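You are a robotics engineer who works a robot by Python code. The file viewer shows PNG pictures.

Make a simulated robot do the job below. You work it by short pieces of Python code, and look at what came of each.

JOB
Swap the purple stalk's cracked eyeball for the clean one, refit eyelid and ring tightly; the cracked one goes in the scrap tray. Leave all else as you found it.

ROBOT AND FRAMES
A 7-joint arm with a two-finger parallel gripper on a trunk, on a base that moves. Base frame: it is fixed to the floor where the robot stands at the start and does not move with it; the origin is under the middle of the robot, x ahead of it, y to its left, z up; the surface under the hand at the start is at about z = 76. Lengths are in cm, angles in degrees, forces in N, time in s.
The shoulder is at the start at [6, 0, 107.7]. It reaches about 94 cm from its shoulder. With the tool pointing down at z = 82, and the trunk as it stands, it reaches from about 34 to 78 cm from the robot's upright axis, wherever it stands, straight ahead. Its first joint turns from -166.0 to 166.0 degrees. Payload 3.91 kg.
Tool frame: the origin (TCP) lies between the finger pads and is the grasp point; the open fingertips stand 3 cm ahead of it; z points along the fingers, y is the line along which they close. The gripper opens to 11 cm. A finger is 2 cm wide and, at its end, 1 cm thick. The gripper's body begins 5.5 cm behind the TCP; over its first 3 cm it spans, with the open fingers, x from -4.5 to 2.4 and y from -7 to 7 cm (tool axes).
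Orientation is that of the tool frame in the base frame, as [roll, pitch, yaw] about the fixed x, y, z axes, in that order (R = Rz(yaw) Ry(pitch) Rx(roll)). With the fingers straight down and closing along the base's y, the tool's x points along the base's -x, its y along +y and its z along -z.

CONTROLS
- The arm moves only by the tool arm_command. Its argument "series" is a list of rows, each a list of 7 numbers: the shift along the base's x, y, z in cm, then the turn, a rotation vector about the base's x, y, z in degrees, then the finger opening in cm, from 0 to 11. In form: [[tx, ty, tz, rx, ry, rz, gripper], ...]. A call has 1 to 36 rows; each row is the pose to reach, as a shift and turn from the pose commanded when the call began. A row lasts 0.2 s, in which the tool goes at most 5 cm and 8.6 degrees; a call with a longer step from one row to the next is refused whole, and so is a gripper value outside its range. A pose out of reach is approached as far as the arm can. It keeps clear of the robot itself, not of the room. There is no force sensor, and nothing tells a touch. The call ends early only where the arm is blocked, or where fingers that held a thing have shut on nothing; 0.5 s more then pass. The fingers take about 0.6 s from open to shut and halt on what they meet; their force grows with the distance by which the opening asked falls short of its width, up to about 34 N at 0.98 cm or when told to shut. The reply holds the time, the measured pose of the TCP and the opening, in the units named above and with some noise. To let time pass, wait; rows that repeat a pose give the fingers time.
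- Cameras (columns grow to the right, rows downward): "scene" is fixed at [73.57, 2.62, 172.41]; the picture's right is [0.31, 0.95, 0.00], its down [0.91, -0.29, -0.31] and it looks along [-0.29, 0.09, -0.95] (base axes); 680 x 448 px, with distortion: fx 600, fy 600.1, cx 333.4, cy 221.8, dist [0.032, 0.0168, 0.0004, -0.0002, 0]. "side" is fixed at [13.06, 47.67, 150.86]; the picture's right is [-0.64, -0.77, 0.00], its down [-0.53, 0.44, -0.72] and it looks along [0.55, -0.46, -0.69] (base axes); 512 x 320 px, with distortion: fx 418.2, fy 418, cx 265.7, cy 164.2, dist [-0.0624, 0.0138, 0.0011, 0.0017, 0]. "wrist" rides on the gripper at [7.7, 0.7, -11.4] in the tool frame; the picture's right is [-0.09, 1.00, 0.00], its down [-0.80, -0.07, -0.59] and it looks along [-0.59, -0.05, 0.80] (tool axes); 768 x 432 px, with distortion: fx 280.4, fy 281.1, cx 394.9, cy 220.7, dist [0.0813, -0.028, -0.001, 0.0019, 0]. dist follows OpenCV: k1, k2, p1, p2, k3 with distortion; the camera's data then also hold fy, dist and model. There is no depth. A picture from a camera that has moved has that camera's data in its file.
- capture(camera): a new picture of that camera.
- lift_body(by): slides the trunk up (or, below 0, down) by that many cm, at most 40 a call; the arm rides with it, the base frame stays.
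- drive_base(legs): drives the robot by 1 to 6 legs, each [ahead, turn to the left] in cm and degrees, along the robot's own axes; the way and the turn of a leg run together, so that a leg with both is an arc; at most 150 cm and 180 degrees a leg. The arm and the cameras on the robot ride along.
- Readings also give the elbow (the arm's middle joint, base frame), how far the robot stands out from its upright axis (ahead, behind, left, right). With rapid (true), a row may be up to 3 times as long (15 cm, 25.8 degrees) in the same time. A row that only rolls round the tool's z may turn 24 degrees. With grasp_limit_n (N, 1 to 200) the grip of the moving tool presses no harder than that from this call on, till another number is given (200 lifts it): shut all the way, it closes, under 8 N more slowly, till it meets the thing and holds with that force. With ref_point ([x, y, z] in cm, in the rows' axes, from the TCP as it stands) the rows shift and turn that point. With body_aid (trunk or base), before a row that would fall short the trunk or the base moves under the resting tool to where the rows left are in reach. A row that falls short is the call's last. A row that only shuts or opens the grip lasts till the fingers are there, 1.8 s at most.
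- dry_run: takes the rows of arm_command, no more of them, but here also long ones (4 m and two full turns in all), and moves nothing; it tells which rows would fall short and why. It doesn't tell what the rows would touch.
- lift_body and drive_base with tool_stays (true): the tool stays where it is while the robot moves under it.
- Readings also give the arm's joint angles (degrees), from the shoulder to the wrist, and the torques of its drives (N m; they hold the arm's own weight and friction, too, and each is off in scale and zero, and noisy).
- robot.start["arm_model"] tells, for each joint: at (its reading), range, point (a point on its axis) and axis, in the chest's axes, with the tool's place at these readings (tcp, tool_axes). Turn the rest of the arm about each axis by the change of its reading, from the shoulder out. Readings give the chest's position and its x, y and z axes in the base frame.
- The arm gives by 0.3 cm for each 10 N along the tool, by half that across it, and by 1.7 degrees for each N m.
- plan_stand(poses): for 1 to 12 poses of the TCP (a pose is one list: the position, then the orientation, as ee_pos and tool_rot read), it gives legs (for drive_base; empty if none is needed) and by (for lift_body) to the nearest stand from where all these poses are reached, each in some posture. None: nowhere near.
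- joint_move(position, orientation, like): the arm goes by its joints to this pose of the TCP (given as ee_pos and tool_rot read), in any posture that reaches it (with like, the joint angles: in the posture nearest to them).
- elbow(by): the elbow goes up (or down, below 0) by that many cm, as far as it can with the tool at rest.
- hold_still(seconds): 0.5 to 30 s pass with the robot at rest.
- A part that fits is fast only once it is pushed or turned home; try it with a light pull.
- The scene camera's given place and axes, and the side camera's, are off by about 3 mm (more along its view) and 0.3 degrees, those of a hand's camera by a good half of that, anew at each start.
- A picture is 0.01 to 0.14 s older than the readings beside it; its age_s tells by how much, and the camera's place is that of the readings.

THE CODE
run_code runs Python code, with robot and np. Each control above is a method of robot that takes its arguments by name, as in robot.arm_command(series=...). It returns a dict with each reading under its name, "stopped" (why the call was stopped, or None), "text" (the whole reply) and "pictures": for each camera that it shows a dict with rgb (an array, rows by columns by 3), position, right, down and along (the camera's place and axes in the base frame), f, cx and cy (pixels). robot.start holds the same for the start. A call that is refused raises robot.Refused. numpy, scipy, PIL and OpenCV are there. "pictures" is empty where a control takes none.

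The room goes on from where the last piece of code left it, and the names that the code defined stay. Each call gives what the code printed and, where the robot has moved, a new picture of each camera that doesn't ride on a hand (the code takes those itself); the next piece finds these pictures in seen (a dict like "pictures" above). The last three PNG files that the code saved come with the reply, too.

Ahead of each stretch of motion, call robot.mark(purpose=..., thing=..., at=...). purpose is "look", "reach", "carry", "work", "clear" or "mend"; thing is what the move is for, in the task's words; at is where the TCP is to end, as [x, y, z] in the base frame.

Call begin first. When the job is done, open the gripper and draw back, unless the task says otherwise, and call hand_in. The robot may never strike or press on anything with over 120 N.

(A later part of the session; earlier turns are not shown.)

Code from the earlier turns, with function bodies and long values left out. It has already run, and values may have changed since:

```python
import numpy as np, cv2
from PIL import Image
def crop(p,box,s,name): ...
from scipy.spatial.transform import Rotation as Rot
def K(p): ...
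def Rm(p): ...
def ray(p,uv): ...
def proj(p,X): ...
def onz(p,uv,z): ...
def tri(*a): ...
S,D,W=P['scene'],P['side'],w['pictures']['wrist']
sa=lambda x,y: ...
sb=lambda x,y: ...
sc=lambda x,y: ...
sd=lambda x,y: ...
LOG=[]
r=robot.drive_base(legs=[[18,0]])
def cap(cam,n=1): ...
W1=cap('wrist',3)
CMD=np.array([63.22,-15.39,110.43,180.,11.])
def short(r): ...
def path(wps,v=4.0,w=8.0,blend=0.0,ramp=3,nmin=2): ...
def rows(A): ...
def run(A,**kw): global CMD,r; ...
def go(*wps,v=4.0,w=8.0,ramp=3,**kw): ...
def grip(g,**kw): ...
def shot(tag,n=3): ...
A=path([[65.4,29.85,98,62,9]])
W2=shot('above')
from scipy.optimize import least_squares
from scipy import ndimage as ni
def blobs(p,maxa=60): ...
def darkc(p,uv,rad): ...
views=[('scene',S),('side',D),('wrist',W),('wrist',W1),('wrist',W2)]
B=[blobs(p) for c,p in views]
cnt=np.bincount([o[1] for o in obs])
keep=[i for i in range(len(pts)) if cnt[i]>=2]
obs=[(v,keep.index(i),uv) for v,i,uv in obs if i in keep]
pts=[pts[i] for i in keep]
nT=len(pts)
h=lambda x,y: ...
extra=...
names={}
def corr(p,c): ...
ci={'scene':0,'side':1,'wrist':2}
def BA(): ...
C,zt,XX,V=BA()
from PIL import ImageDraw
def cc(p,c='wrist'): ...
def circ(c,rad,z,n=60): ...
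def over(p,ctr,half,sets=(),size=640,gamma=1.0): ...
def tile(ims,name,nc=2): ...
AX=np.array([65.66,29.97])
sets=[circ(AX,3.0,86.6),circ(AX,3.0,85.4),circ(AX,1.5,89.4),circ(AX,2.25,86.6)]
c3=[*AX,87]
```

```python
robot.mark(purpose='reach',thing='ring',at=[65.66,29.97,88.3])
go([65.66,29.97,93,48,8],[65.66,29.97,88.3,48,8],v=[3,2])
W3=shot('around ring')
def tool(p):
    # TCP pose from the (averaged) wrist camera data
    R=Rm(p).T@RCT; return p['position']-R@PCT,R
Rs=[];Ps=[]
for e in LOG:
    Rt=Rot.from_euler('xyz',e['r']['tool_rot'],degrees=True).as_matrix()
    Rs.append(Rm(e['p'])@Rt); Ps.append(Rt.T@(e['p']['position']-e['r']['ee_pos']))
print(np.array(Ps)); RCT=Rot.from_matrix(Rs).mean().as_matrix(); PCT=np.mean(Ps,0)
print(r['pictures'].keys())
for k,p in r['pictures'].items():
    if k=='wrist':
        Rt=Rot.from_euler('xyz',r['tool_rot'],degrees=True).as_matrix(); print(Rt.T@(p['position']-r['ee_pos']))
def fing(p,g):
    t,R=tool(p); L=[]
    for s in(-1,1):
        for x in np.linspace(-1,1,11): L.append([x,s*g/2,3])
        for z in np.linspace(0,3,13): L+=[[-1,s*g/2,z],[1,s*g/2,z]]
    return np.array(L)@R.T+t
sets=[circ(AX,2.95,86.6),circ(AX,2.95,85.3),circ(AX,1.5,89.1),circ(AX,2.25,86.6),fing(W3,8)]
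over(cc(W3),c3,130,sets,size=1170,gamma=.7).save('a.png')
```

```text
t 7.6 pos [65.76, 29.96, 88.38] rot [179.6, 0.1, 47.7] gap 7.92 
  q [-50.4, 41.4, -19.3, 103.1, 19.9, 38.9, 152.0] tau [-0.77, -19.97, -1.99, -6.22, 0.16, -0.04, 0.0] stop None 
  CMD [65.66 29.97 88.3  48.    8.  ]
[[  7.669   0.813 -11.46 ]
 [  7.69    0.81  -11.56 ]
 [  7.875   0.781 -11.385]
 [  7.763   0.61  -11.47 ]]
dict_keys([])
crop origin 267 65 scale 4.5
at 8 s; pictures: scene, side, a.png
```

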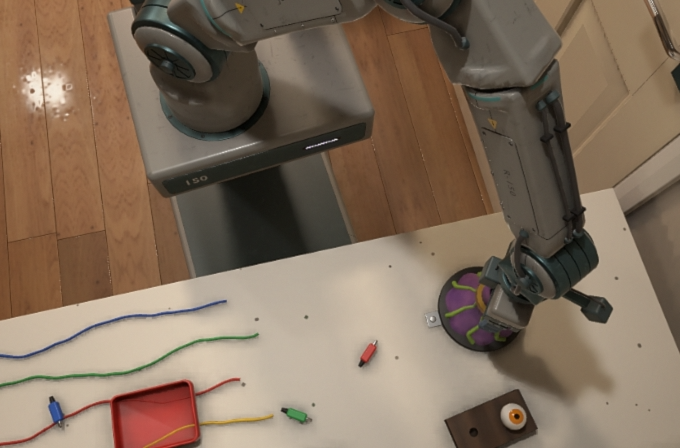

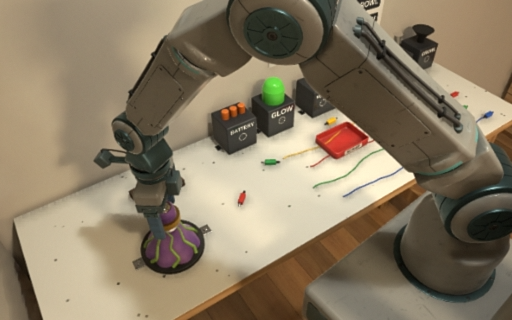

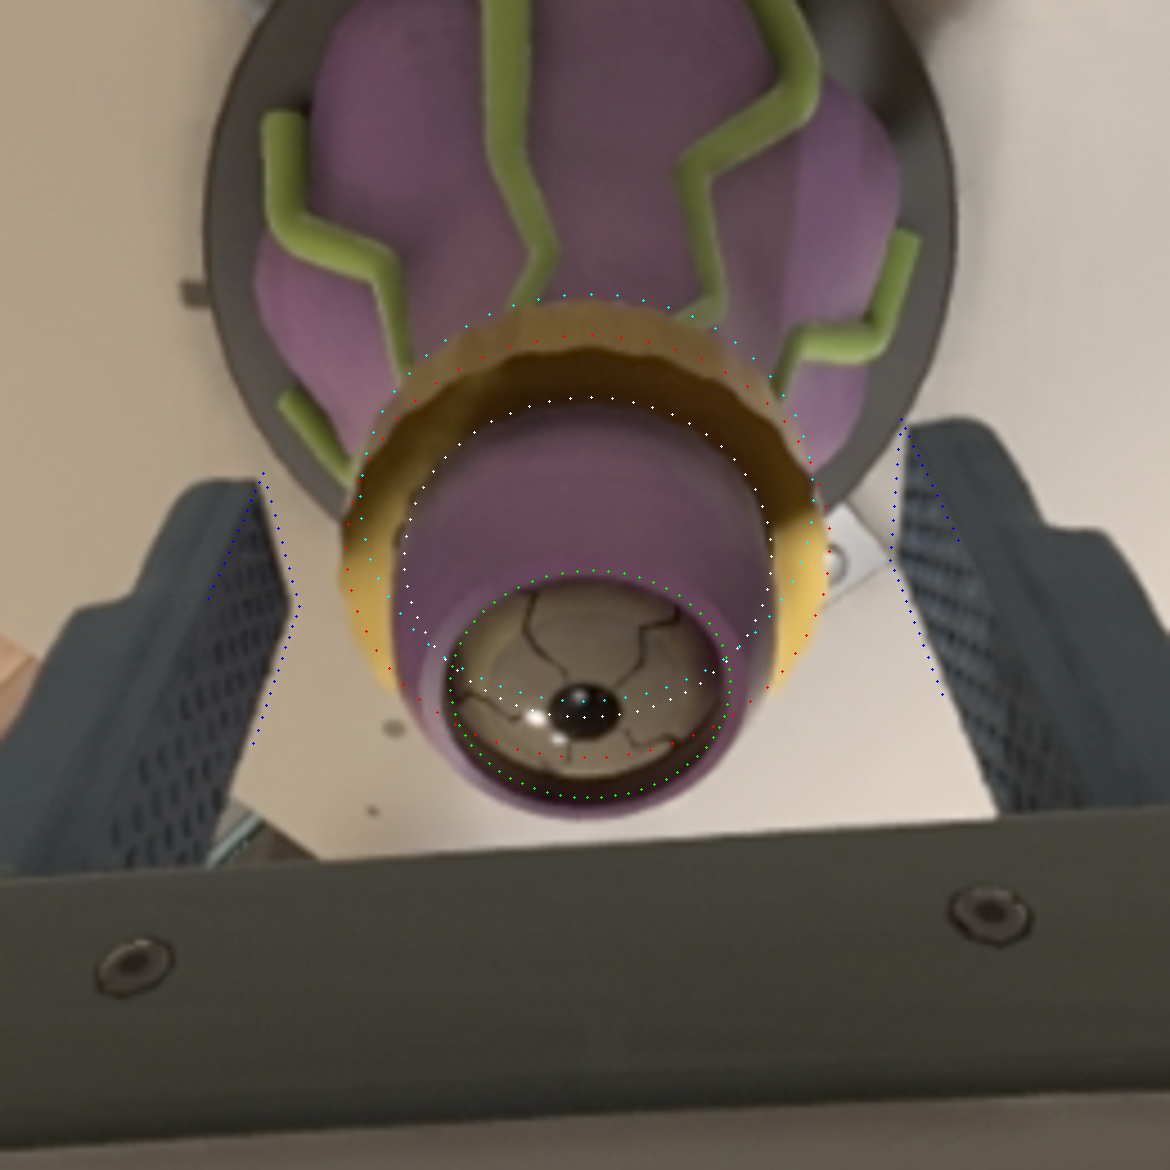

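```python
for i in range(4):
    q=robot.capture(camera='wrist'); p=q['pictures']['wrist']; print(p['position'],p['along'].tolist(),p['right'].tolist())
print(q.keys())
PCT=np.array([7.72,0.73,-11.44])
def tp(p):
    t,R=tool(p); return t, Rot.from_matrix(R).as_euler('xyz',degrees=True)
print(tp(W3))
grip(4.5)
W4=shot('ring gripped'); print(tp(W4))
robot.mark(purpose='work',thing='ring (unscrew)',at=[65.66,29.97,88.35])
go([65.66,29.97,88.33,88,4.5],ramp=2)
W5=shot('ring 40'); print(tp(W5))
tile([over(cc(q),(397,195),90,gamma=.7) for q in (W4,W5)],'a.png')
```

```text
[71.39 35.36 99.84] [-0.4346, -0.4069, -0.8034] [0.6787, -0.7344, 0.0049]
[71.39 35.36 99.84] [-0.4346, -0.4069, -0.8034] [0.6787, -0.7344, 0.0049]
[71.39 35.36 99.84] [-0.4346, -0.4069, -0.8034] [0.6787, -0.7344, 0.0049]
[71.39 35.36 99.84] [-0.4346, -0.4069, -0.8034] [0.6787, -0.7344, 0.0049]
dict_keys(['stopped', 'text', 'taken', 'pictures'])
(array([65.713, 30.062, 88.408]), array([179.647,   0.085,  47.896]))
t 8.1 pos [65.75, 29.99, 88.35] rot [179.6, 0.1, 47.7] gap 5.84 
  q [-50.4, 41.4, -19.3, 103.0, 19.9, 39.0, 152.0] tau [-0.51, -20.36, -2.13, -5.93, 0.12, -0.03, -0.09] stop None 
  CMD [65.66 29.97 88.3  48.    4.5 ]
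(array([65.697, 30.084, 88.389]), array([179.666,   0.098,  47.887]))
t 9.8 pos [65.59, 29.91, 88.34] rot [179.8, 0.2, 87.9] gap 5.85 
  q [-43.4, 40.1, -9.9, 103.2, 10.0, 37.4, 119.9] tau [0.71, -22.09, -2.13, -7.72, -0.13, -0.39, 0.01] stop None 
  CMD [65.66 29.97 88.33 88.    4.5 ]
(array([65.66 , 30.039, 88.505]), array([179.748,   0.203,  87.927]))
crop origin 307 105 scale 3.5555555555555554
crop origin 307 105 scale 3.5555555555555554
at 10 s; pictures: scene, side, a.png
```

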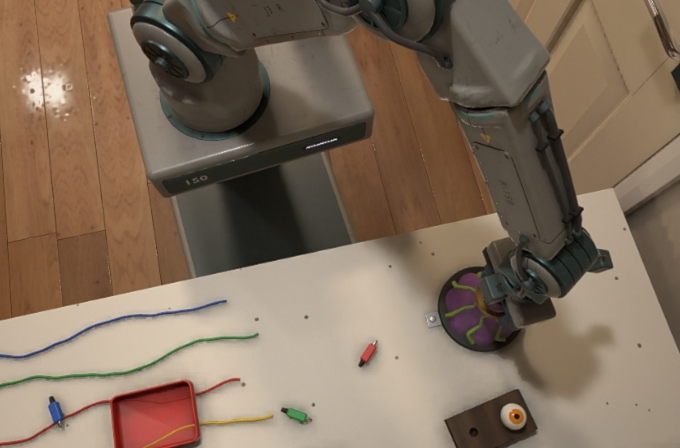

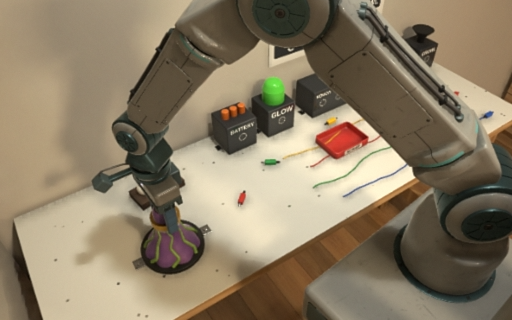

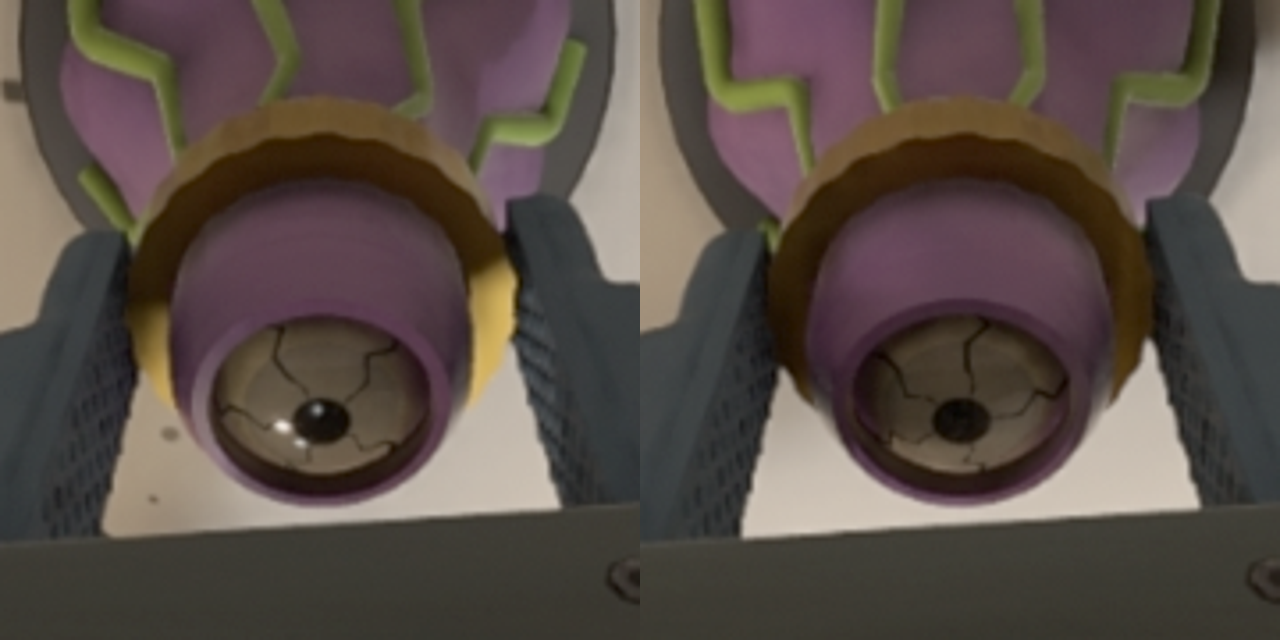

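```python
def pupil(p,guess=(397,223),rad=11): return darkc(p,guess,rad)
go([65.66,29.97,88.5,188,4.5],ramp=2)
W6=shot('ring 140'); print(tp(W6))
print([pupil(q) for q in (W4,W5,W6)])
tile([over(cc(q),(397,195),90,gamma=.7) for q in (W5,W6)],'a.png')
```

```text
t 13.1 pos [65.45, 29.84, 88.45] rot [-179.9, -0.3, -172.3] gap 5.85 
  q [-25.1, 40.5, 14.3, 103.3, -14.9, 38.3, 40.0] tau [0.18, -23.4, 0.58, -9.91, -0.63, -0.86, 0.0] stop None 
  CMD [ 65.66  29.97  88.5  188.     4.5 ]
(array([65.564, 29.948, 88.414]), array([ 179.936,   -0.26 , -172.148]))
[array([397.431, 223.018]), array([396.565, 222.486]), array([396.56 , 221.718])]
crop origin 307 105 scale 3.5555555555555554
crop origin 307 105 scale 3.5555555555555554
at 13 s; pictures: scene, side, a.png
```

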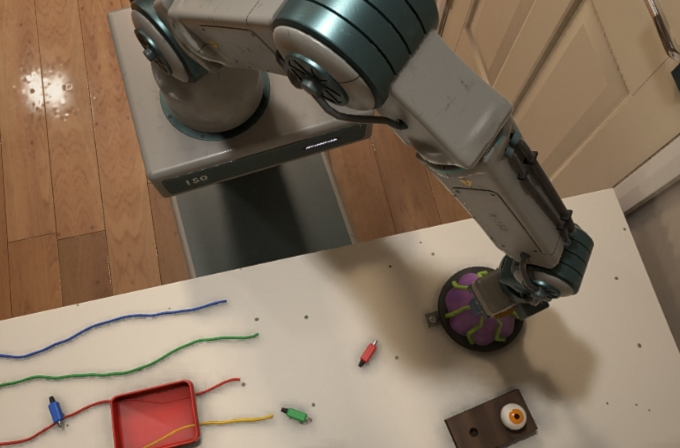

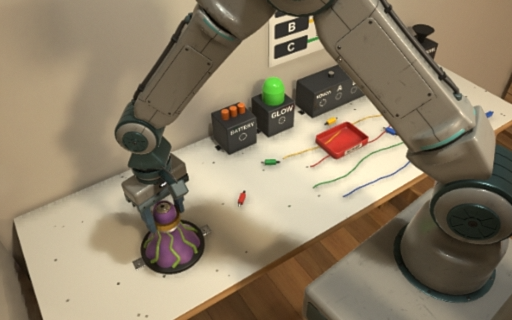

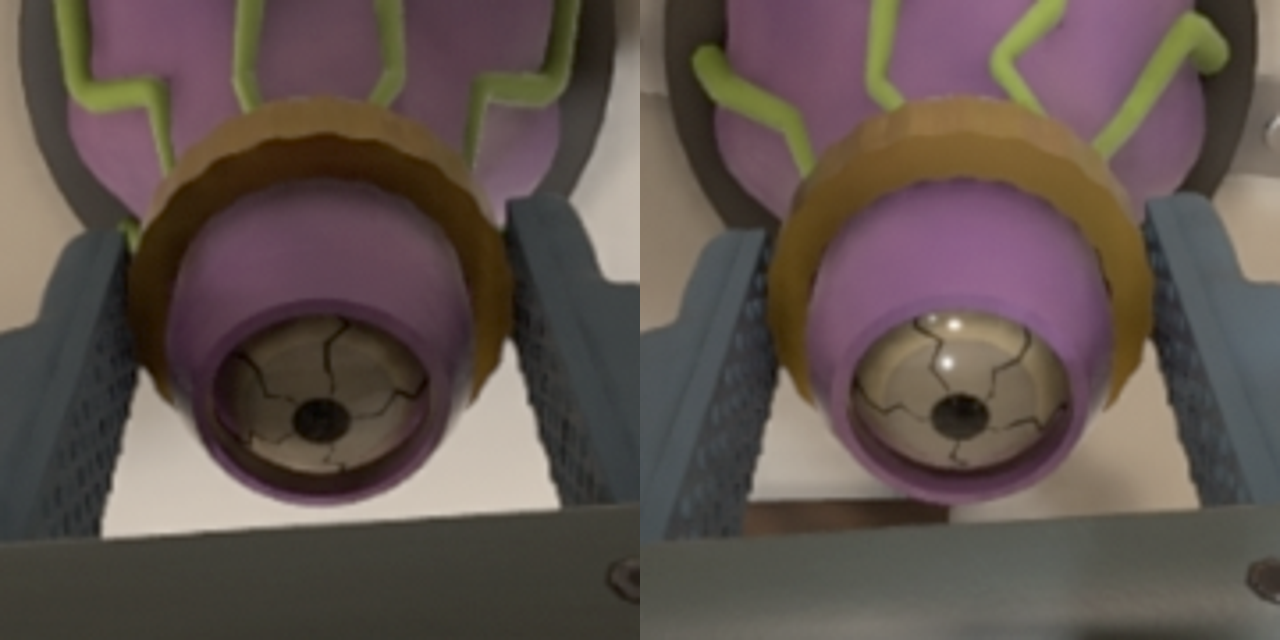

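```python
A=path([[65.62,29.92,88.8,400,4.5]],ramp=2); print(len(A),robot.dry_run(series=rows(A))['text'])
run(A)
W7=shot('ring 352'); print(tp(W7))
print([pupil(q) for q in (W4,W5,W6,W7)])
tile([over(cc(q),(397,195),90,gamma=.7) for q in (W4,W7)],'a.png')
```

```text
29 every row is in reach
t 19.1 pos [65.65, 29.92, 88.49] rot [179.8, -0.1, 40.0] gap 5.85 
  q [4.8, 57.6, 59.6, 103.4, -60.2, 57.3, -139.4] tau [-1.54, -22.69, 10.56, -5.0, 0.43, 0.35, -0.01] stop None 
  CMD [ 65.62  29.92  88.8  400.     4.5 ]
(array([65.752, 30.041, 88.648]), array([179.716,   0.004,  40.108]))
[array([397.431, 223.018]), array([396.565, 222.486]), array([396.56 , 221.718]), array([397.346, 219.901])]
crop origin 307 105 scale 3.5555555555555554
crop origin 307 105 scale 3.5555555555555554
at 19 s; pictures: scene, side, a.png
```

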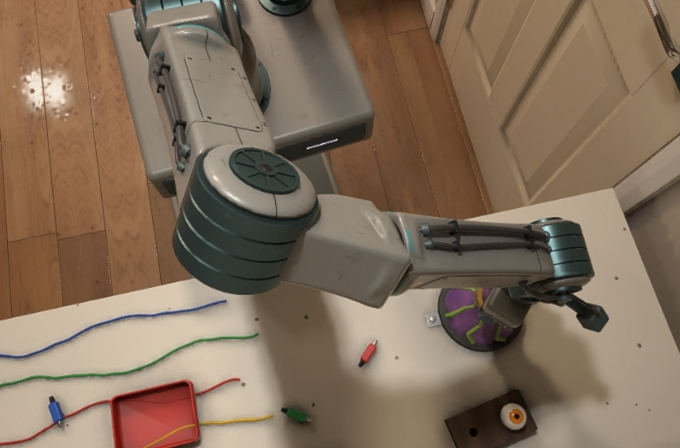

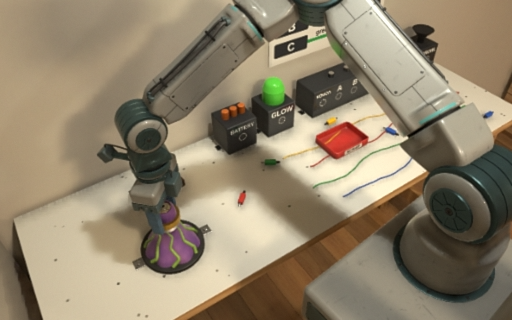

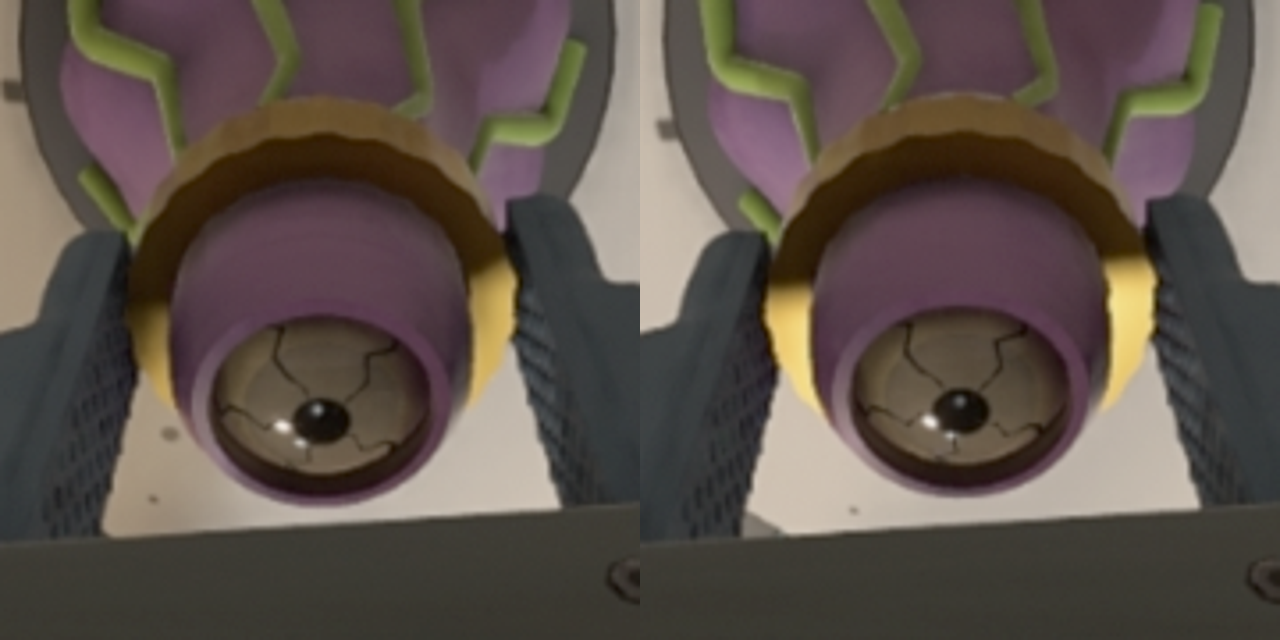

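```python
A=path([[65.62,29.92,88.9,435,4.5]],ramp=2); t=robot.dry_run(series=rows(A))['text']; print(len(A),t)
if 'every row' in t:
    run(A); print(r['elbow'])
    W8=shot('ring 387'); print(tp(W8))
    print([pupil(q) for q in (W4,W7,W8)])
    tile([over(cc(q),(397,195),90,gamma=.7) for q in (W7,W8)],'a.png')
```

```text
7 every row is in reach
t 21.0 pos [65.55, 29.99, 88.49] rot [179.8, -0.1, 75.1] gap 5.85 
  q [7.3, 61.5, 64.6, 103.5, -64.9, 61.3, -171.8] tau [-0.11, -23.94, 10.63, -5.82, -0.23, 0.39, 0.05] stop None 
  CMD [ 65.62  29.92  88.9  435.     4.5 ]
[58.13, -0.85, 124.42]
(array([65.536, 29.982, 88.686]), array([179.866,  -0.171,  75.112]))
[array([397.431, 223.018]), array([397.346, 219.901]), array([396.768, 219.691])]
crop origin 307 105 scale 3.5555555555555554
crop origin 307 105 scale 3.5555555555555554
at 21 s; pictures: scene, side, a.png
```

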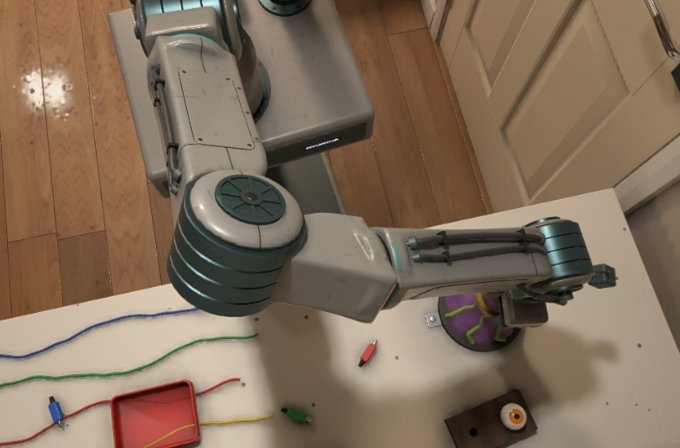

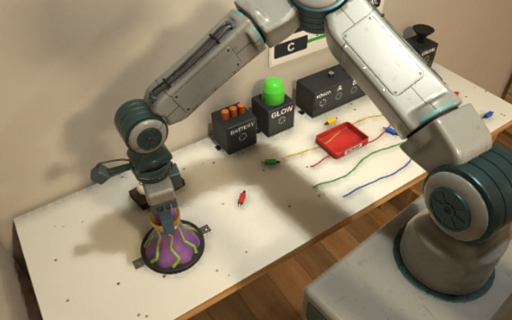

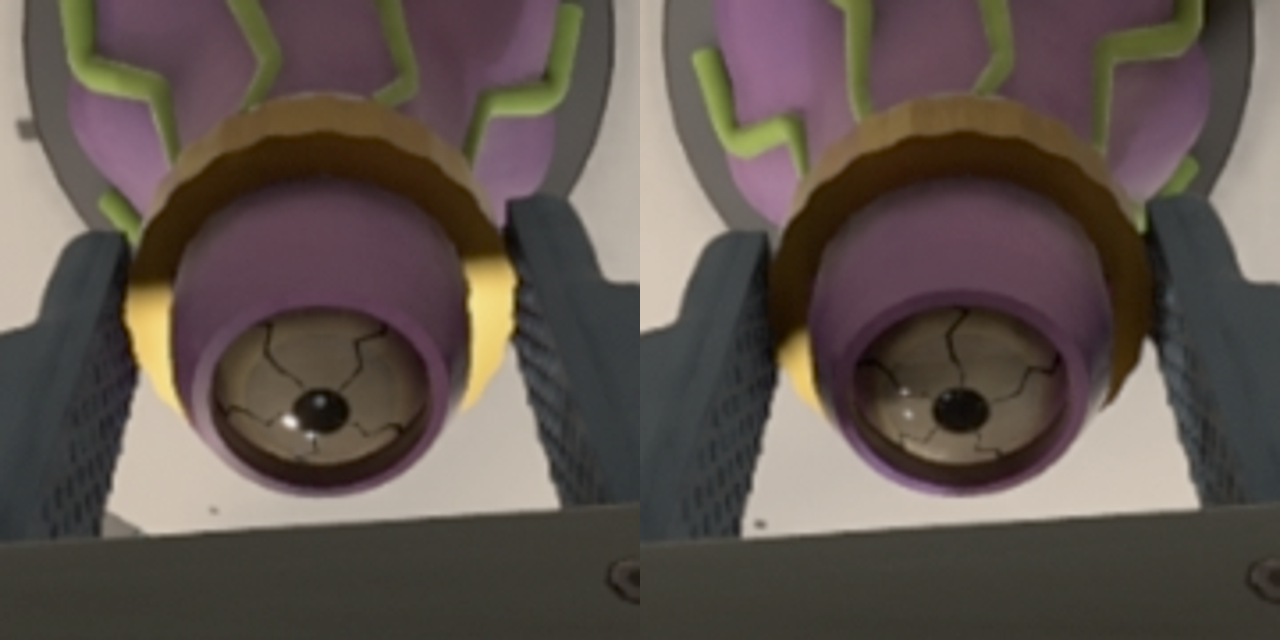

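```python
def rollrows(a0,yaw1,wmax=22):
    d=yaw1-a0[3]; n=int(np.ceil(abs(d)/wmax))+2
    wt=np.ones(n); wt[0]=.65; wt[-2]=.65; wt[-1]=.3
    ys=a0[3]+d*np.cumsum(wt)/wt.sum()
    return [np.r_[a0[:3],y,a0[4]] for y in ys]
a=CMD.copy(); a[4]=7.6
b=np.array([65.62,29.93,88.58,428,7.6])
A=[a,b]+rollrows(b,105); e=A[-1].copy(); A=np.array(A)
t=robot.dry_run(series=rows(A))['text']; print(len(A),t)
if 'every row' in t:
    robot.mark(purpose='reach',thing='ring (grip anew to unscrew further)',at=[65.62,29.93,88.58])
    run(A); grip(4.5)
    W9=shot('ring regrip'); print(tp(W9))
    print([pupil(q) for q in (W4,W8,W9)])
    tile([over(cc(q),(397,195),90,gamma=.7) for q in (W8,W9)],'a.png')
```

```text
19 every row is in reach
t 25.5 pos [65.71, 29.95, 88.67] rot [-179.7, 0.0, 104.6] gap 7.63 
  q [-39.9, 39.5, -5.5, 103.2, 6.0, 37.8, 106.2] tau [-1.32, -19.55, -0.55, -6.39, 0.02, 0.02, 0.01] stop None 
  CMD [ 65.62  29.93  88.58 105.     7.6 ]
t 26.0 pos [65.6, 29.94, 88.64] rot [179.9, 0.3, 104.6] gap 5.8 
  q [-40.4, 39.5, -5.9, 103.4, 5.7, 37.4, 106.6] tau [-1.51, -20.39, -0.8, -6.56, 0.1, 0.36, 0.02] stop None 
  CMD [ 65.62  29.93  88.58 105.     4.5 ]
(array([65.645, 30.057, 88.74 ]), array([179.836,   0.162, 104.786]))
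[array([397.431, 223.018]), array([396.768, 219.691]), array([396.168, 217.304])]
crop origin 307 105 scale 3.5555555555555554
crop origin 307 105 scale 3.5555555555555554
at 26 s; pictures: scene, side, a.png
```

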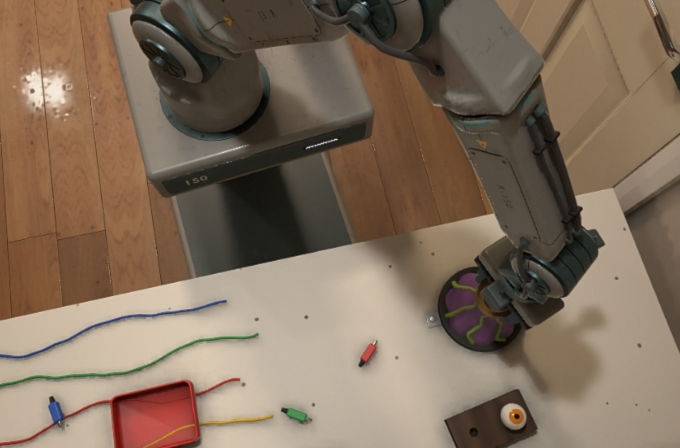

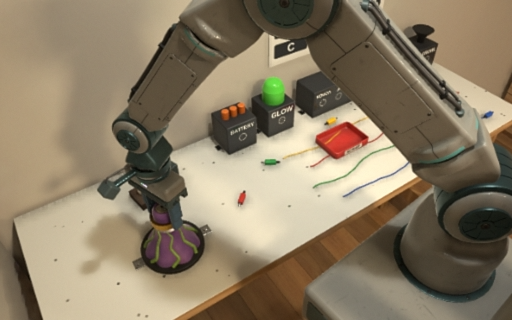

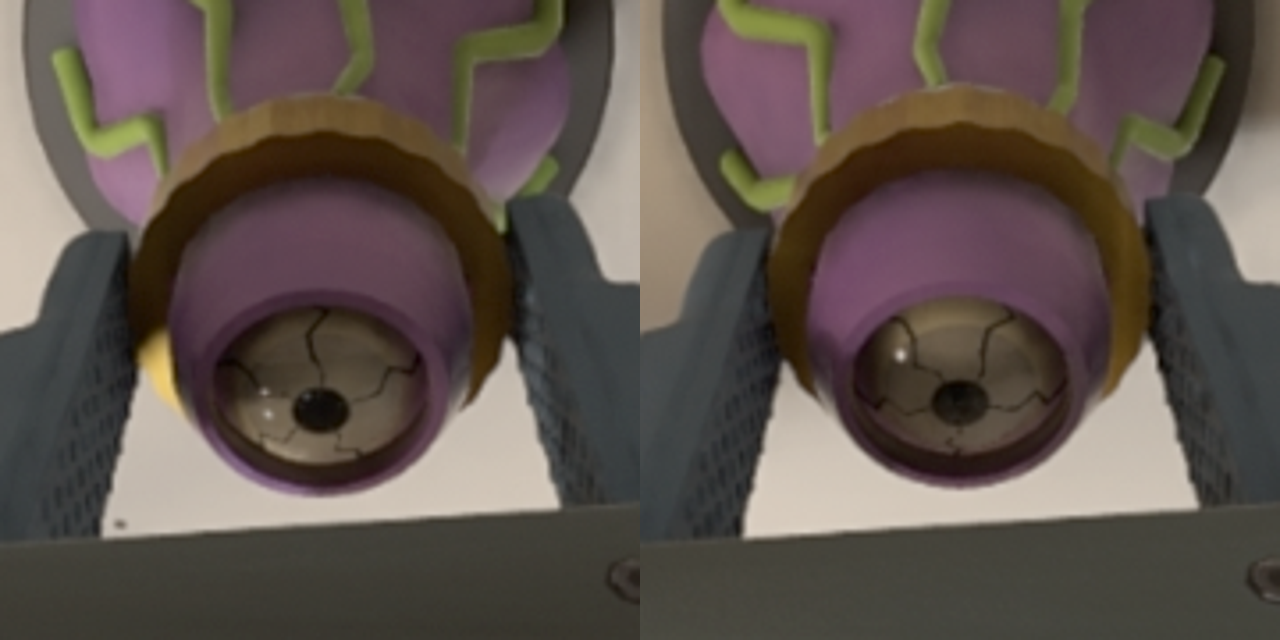

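```python
robot.mark(purpose='work',thing='ring (unscrew)',at=[65.62,29.93,89.05])
go([65.62,29.93,89.05,275,4.5],ramp=2)
W10=shot('ring 557'); print(tp(W10))
print([pupil(q,(397,216)) for q in (W9,W10)])
tile([over(cc(q),(397,195),90,gamma=.7) for q in (W9,W10)],'a.png')
```

```text
t 31.2 pos [65.59, 29.87, 88.72] rot [-180.0, 0.0, -85.0] gap 5.8 
  q [-9.5, 45.0, 35.8, 103.5, -36.7, 43.6, -30.3] tau [-1.16, -24.83, 6.44, -9.33, -0.09, -0.21, -0.02] stop None 
  CMD [ 65.62  29.93  89.05 275.     4.5 ]
(array([65.676, 30.072, 88.846]), array([179.895,   0.048, -84.874]))
[array([396.168, 217.304]), array([396.532, 216.044])]
crop origin 307 105 scale 3.5555555555555554
crop origin 307 105 scale 3.5555555555555554
at 31 s; pictures: scene, side, a.png
```

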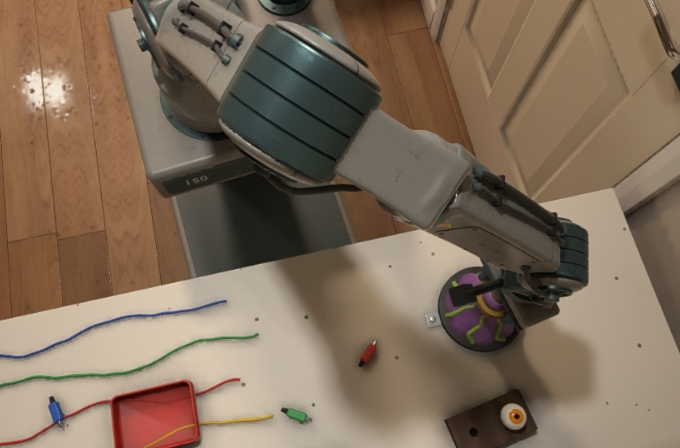

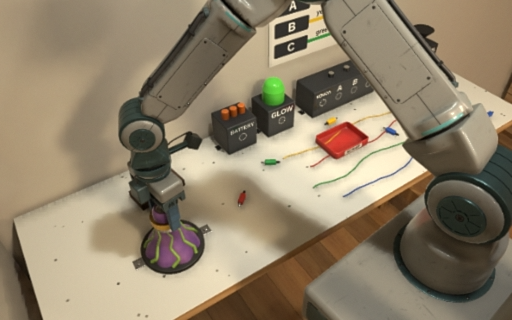

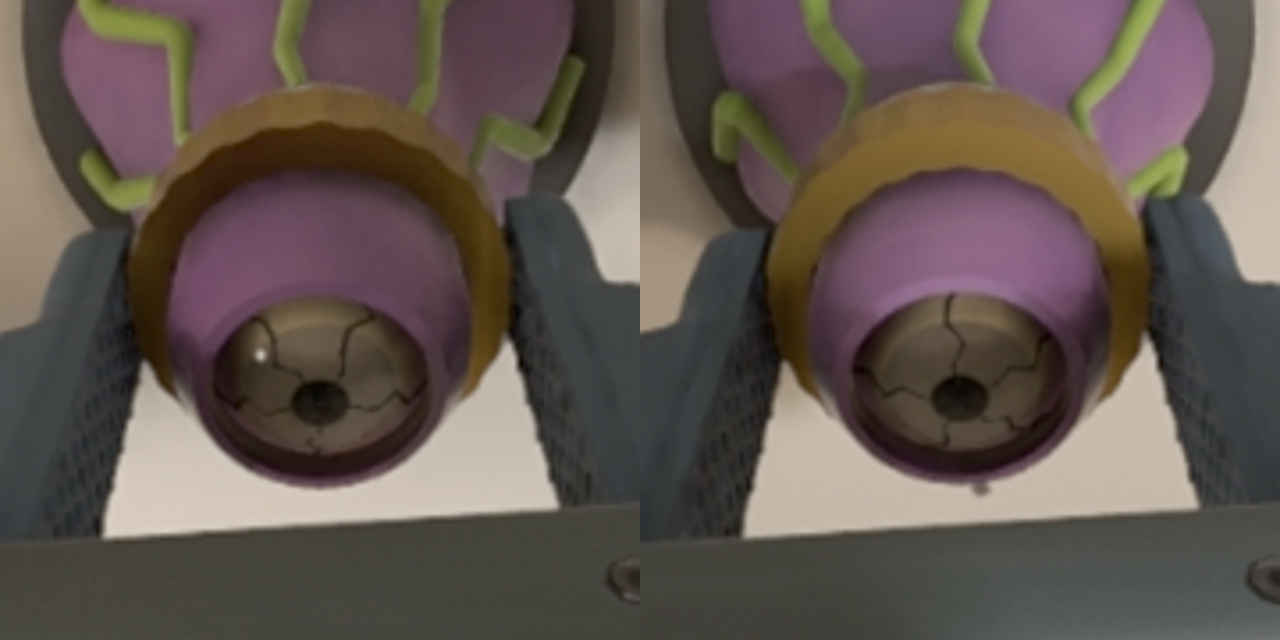

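```python
for y in (445,440,435,430):
    A=path([[65.62,29.93,89.15,y,4.5]],ramp=2); t=robot.dry_run(series=rows(A))['text']; print(y,len(A),t)
    if 'every row' in t: break
run(A); print(r['elbow'])
W11=shot('ring 720'); print(tp(W11))
print([pupil(q,(397,214)) for q in (W9,W10,W11)])
tile([over(cc(q),(397,195),90,gamma=.7) for q in (W10,W11)],'a.png')
```

```text
445 24 every row is in reach
t 36.4 pos [65.63, 29.83, 88.94] rot [179.8, 0.2, 82.6] gap 5.8 
  q [13.2, 89.1, 91.7, 103.4, -88.9, 91.5, -172.4] tau [-0.09, -24.76, 14.93, -1.81, -0.8, -0.27, 0.02] stop None 
  CMD [ 65.62  29.93  89.15 445.     4.5 ]
[61.87, -5.14, 108.47]
(array([65.657, 29.975, 88.976]), array([179.715,   0.218,  82.704]))
[array([396.168, 217.304]), array([396.532, 216.044]), array([396.264, 214.053])]
crop origin 307 105 scale 3.5555555555555554
crop origin 307 105 scale 3.5555555555555554
at 36 s; pictures: scene, side, a.png
```

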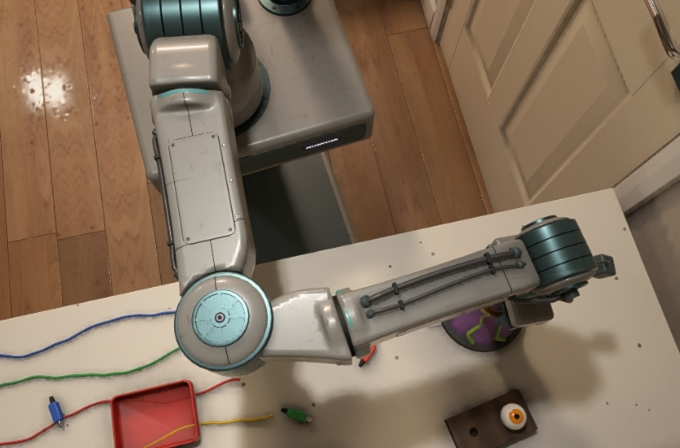

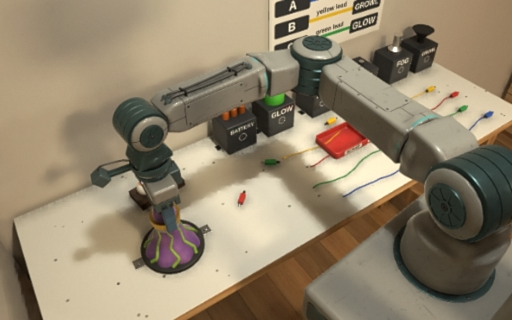

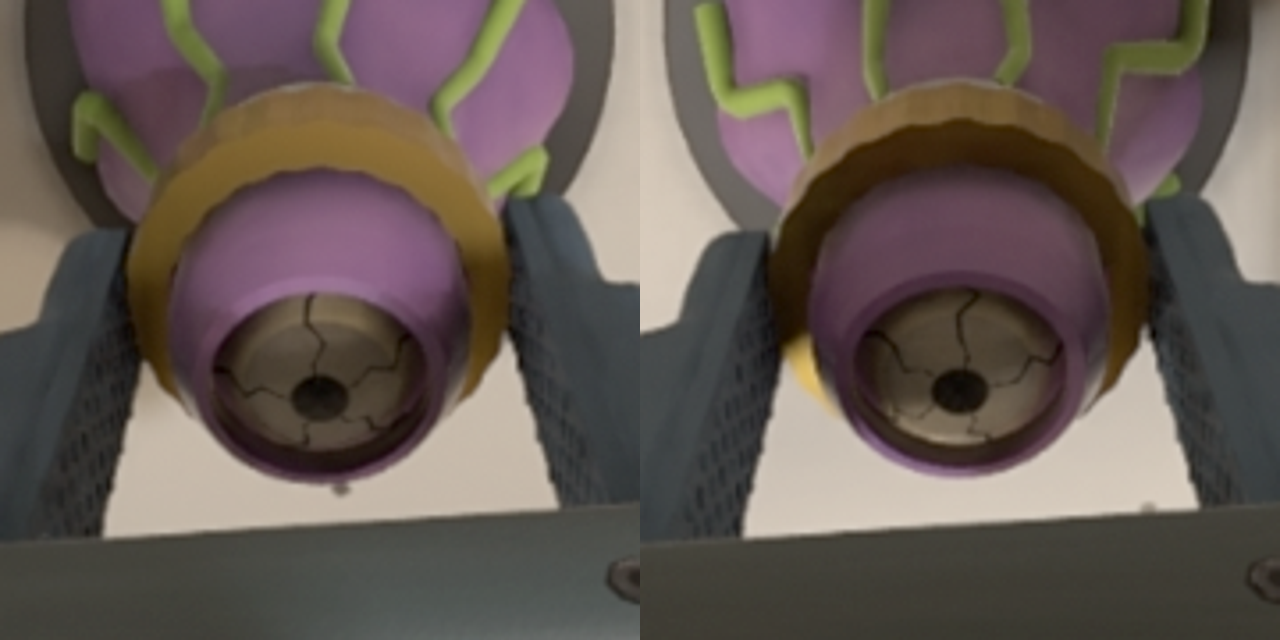

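```python
print(r['text'])
```

```text
time: 36.4
ee_pos: [65.63, 29.83, 88.94]
tool_rot: [179.8, 0.2, 82.6]
finger_gap: 5.8
joint angles: [13.2, 89.1, 91.7, 103.4, -88.9, 91.5, -172.4]
joint torques: [-0.09, -24.76, 14.93, -1.81, -0.8, -0.27, 0.02]
elbow: [61.87, -5.14, 108.47]
joints allow a turn about the tool's z of: [340.0, 0.0]
trunk travel left (down, up): [-52.2, 8.8]
robot x, y, heading: [18.55, 0.03, -0.7]
stands out: [53.4, 25.0, 40.3, 25.8]
chest position: [18.05, -0.02, 107.77]
chest axes: [[1.0, -0.0016, -0.0004], [0.0016, 1.0, -0.0005], [0.0004, 0.0005, 1.0]]
at 36 s; pictures: none, as the robot has not moved
```

```python
a=CMD.copy(); a[4]=7.6
b=np.array([65.62,29.93,88.72,438,7.6])
A=np.array([a,b]+rollrows(b,70))
t=robot.dry_run(series=rows(A))['text']; print(len(A),t)
if 'every row' in t:
    robot.mark(purpose='reach',thing='ring (grip anew to unscrew further)',at=[65.62,29.93,88.72])
    run(A); print(r['text']); W12a=shot('open'); print(tp(W12a))
    tile([over(cc(q),(397,195),90,gamma=.7) for q in (W11,W12a)],'a.png')
```

```text
21 every row is in reach
t 42.9 pos [65.61, 29.82, 88.75] rot [-179.9, 0.1, 67.4] gap 7.6 
  q [-13.9, 43.1, 29.6, 103.1, -30.2, 42.0, 172.1] tau [-0.92, -19.35, 3.55, -6.09, 0.0, 0.13, 0.01] stop None 
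  CMD [65.62 29.93 88.72 70.    7.6 ]
time: 42.9
ee_pos: [65.61, 29.82, 88.75]
tool_rot: [-179.9, 0.1, 67.4]
finger_gap: 7.6
joint angles: [-13.9, 43.1, 29.6, 103.1, -30.2, 42.0, 172.1]
joint torques: [-0.92, -19.35, 3.55, -6.09, 0.0, 0.13, 0.01]
elbow: [51.1, 8.5, 133.25]
joints allow a turn about the tool's z of: [70.0, -360.0]
trunk travel left (down, up): [-52.2, 8.8]
robot x, y, heading: [18.55, 0.03, -0.7]
stands out: [53.8, 25.0, 39.6, 25.8]
chest position: [17.79, 0.16, 107.67]
chest axes: [[1.0, -0.0019, -0.0001], [0.0019, 1.0, -0.0001], [0.0001, 0.0001, 1.0]]
(array([65.811, 29.881, 88.755]), array([179.919,   0.121,  67.611]))
crop origin 307 105 scale 3.5555555555555554
crop origin 307 105 scale 3.5555555555555554
at 43 s; pictures: scene, side, a.png
```

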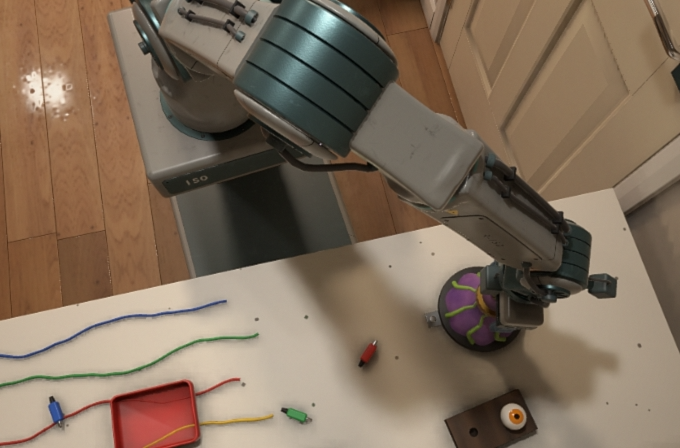

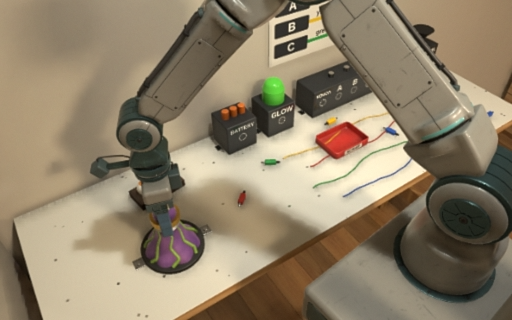

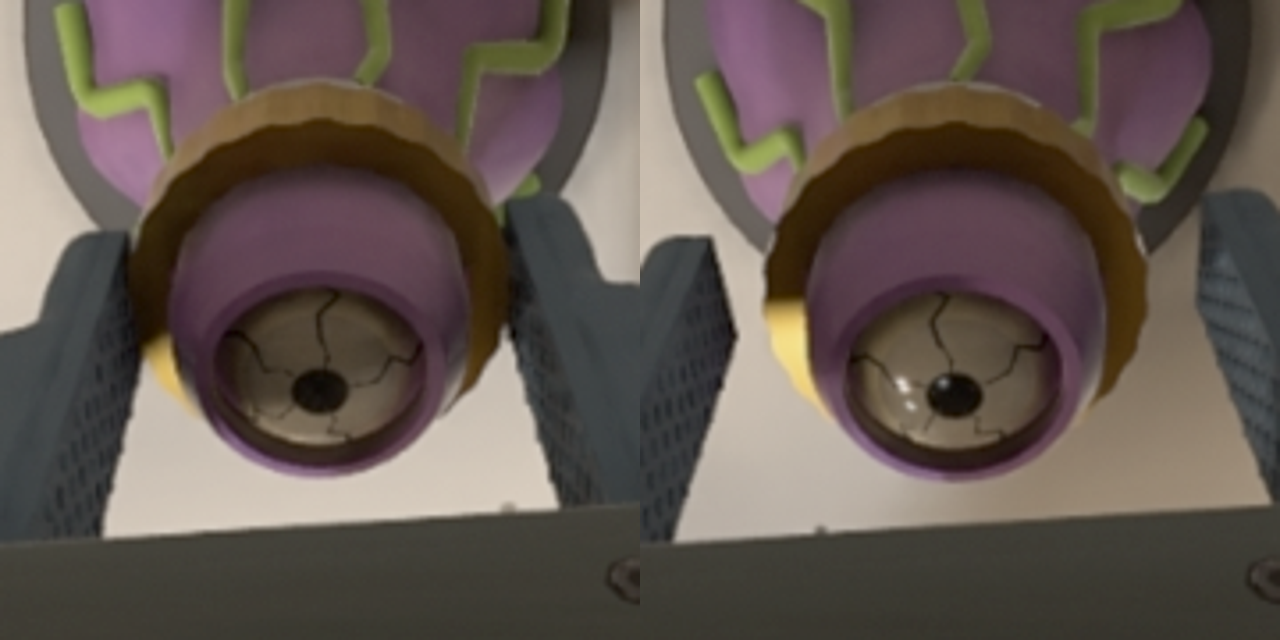

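```python
CMD[3]=67.6
grip(4.5); W12=shot('regrip2'); print(tp(W12))
robot.mark(purpose='work',thing='ring (unscrew)',at=[65.62,29.95,89.25])
go([65.6,29.96,89.25,270,4.5],ramp=2)
W13=shot('ring 927'); print(tp(W13))
print([pupil(q,(397,213)) for q in (W11,W12,W13)])
tile([over(cc(q),(397,195),90,gamma=.7) for q in (W12,W13)],'a.png')
```

```text
t 43.9 pos [65.56, 29.93, 88.68] rot [-179.8, 0.1, 67.3] gap 5.81 
  q [-13.8, 43.1, 29.7, 103.2, -30.2, 41.9, 172.4] tau [-1.33, -19.59, 3.11, -6.15, 0.03, 0.06, 0.08] stop None 
  CMD [65.62 29.93 88.72 67.6   4.5 ]
(array([65.727, 29.867, 88.777]), array([-179.956,    0.049,   67.565]))
t 49.8 pos [65.64, 29.86, 89.22] rot [-179.7, 0.1, -90.3] gap 5.81 
  q [7.0, 59.8, 63.8, 103.6, -63.0, 60.6, -7.6] tau [-1.01, -19.12, 7.94, -3.94, 0.12, -0.03, 0.07] stop None 
  CMD [ 65.6   29.96  89.25 270.     4.5 ]
(array([65.784, 29.99 , 89.414]), array([-179.68 ,    0.15 ,  -89.993]))
[array([396.249, 214.015]), array([396.6  , 215.654]), array([397.194, 209.599])]
crop origin 307 105 scale 3.5555555555555554
crop origin 307 105 scale 3.5555555555555554
at 50 s; pictures: scene, side, a.png
```

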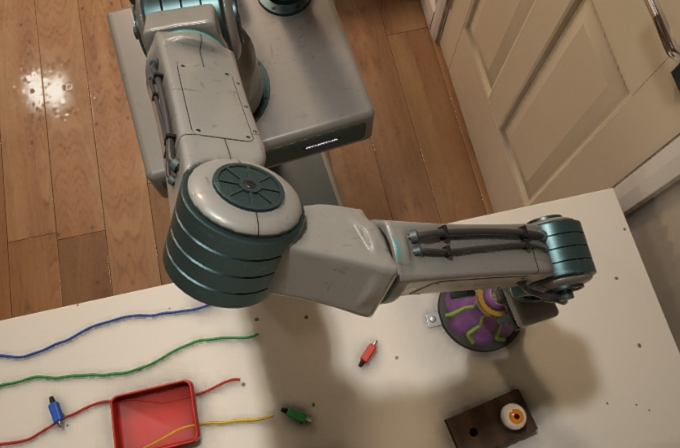

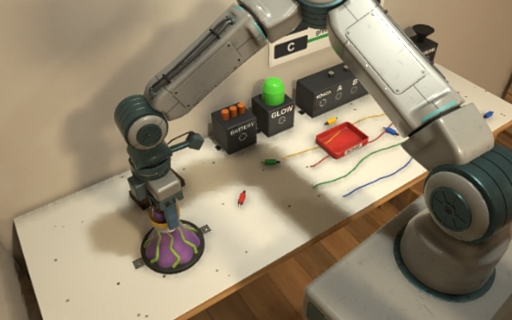

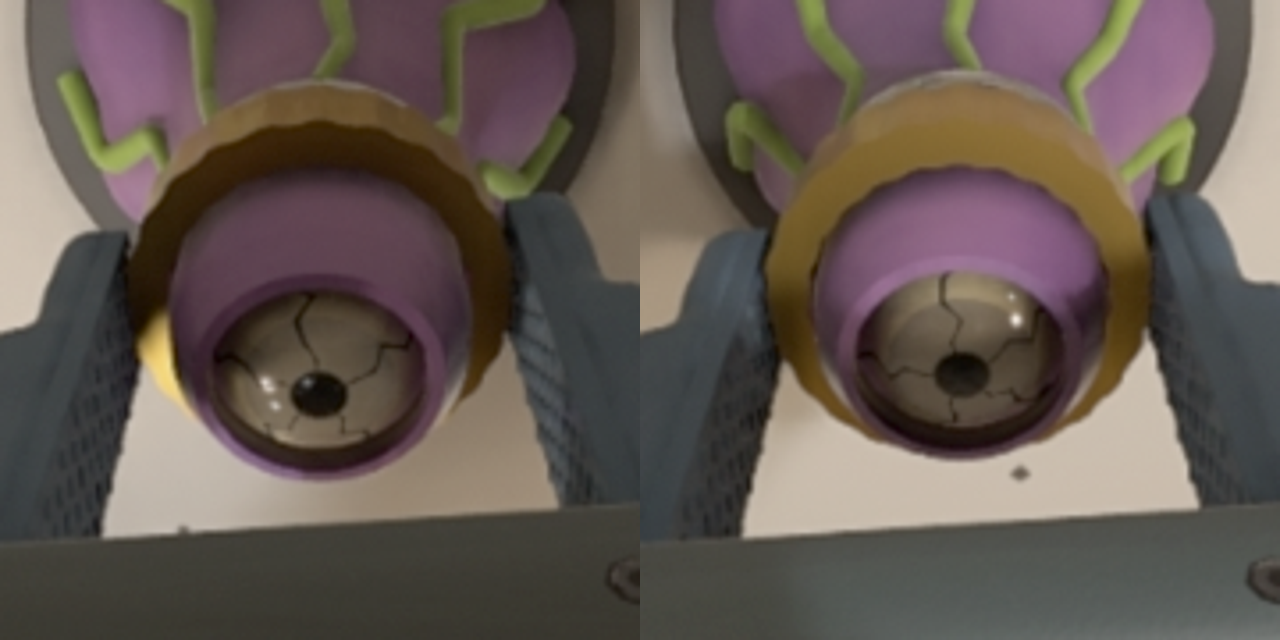

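```python
RINGP=np.array([57.5,16.5])
robot.mark(purpose='carry',thing='ring (set aside on the table)',at=[*RINGP,79.0])
A=path([[65.6,29.96,94.5,270,4.5],[64.5,28,95.5,262,4.5],[58.2,17.8,92,225,4.5],[*RINGP,81.5,200,4.5],[*RINGP,79.0,200,4.5]],v=[1.6,3,3.5,3.5,1.0],ramp=2)
print(len(A),robot.dry_run(series=rows(A))['text'])
run(A); W14=shot('ring down'); print(tp(W14))
crop(W14,(0,0,768,432),2,'a.png')
S3=cap('scene');D3=cap('side')
tile([over(cc(S3,'scene'),c3,32),over(cc(D3,'side'),c3,26)],'b.png')
```

```text
17 every row is in reach
t 53.7 pos [57.36, 16.29, 79.09] rot [-179.9, -0.2, -160.3] gap 5.81 
  q [6.8, 50.1, 37.9, 129.2, -76.2, 29.0, 74.2] tau [-1.7, -16.61, 4.02, -2.49, 0.01, -0.05, 0.08] stop None 
  CMD [ 57.5  16.5  79.  200.    4.5]
(array([57.445, 16.533, 79.16 ]), array([ 179.913,   -0.212, -160.178]))
crop origin 466 264 scale 10.0
crop origin 138 188 scale 12.307692307692308
at 54 s; pictures: scene, side, a.png, b.png
```

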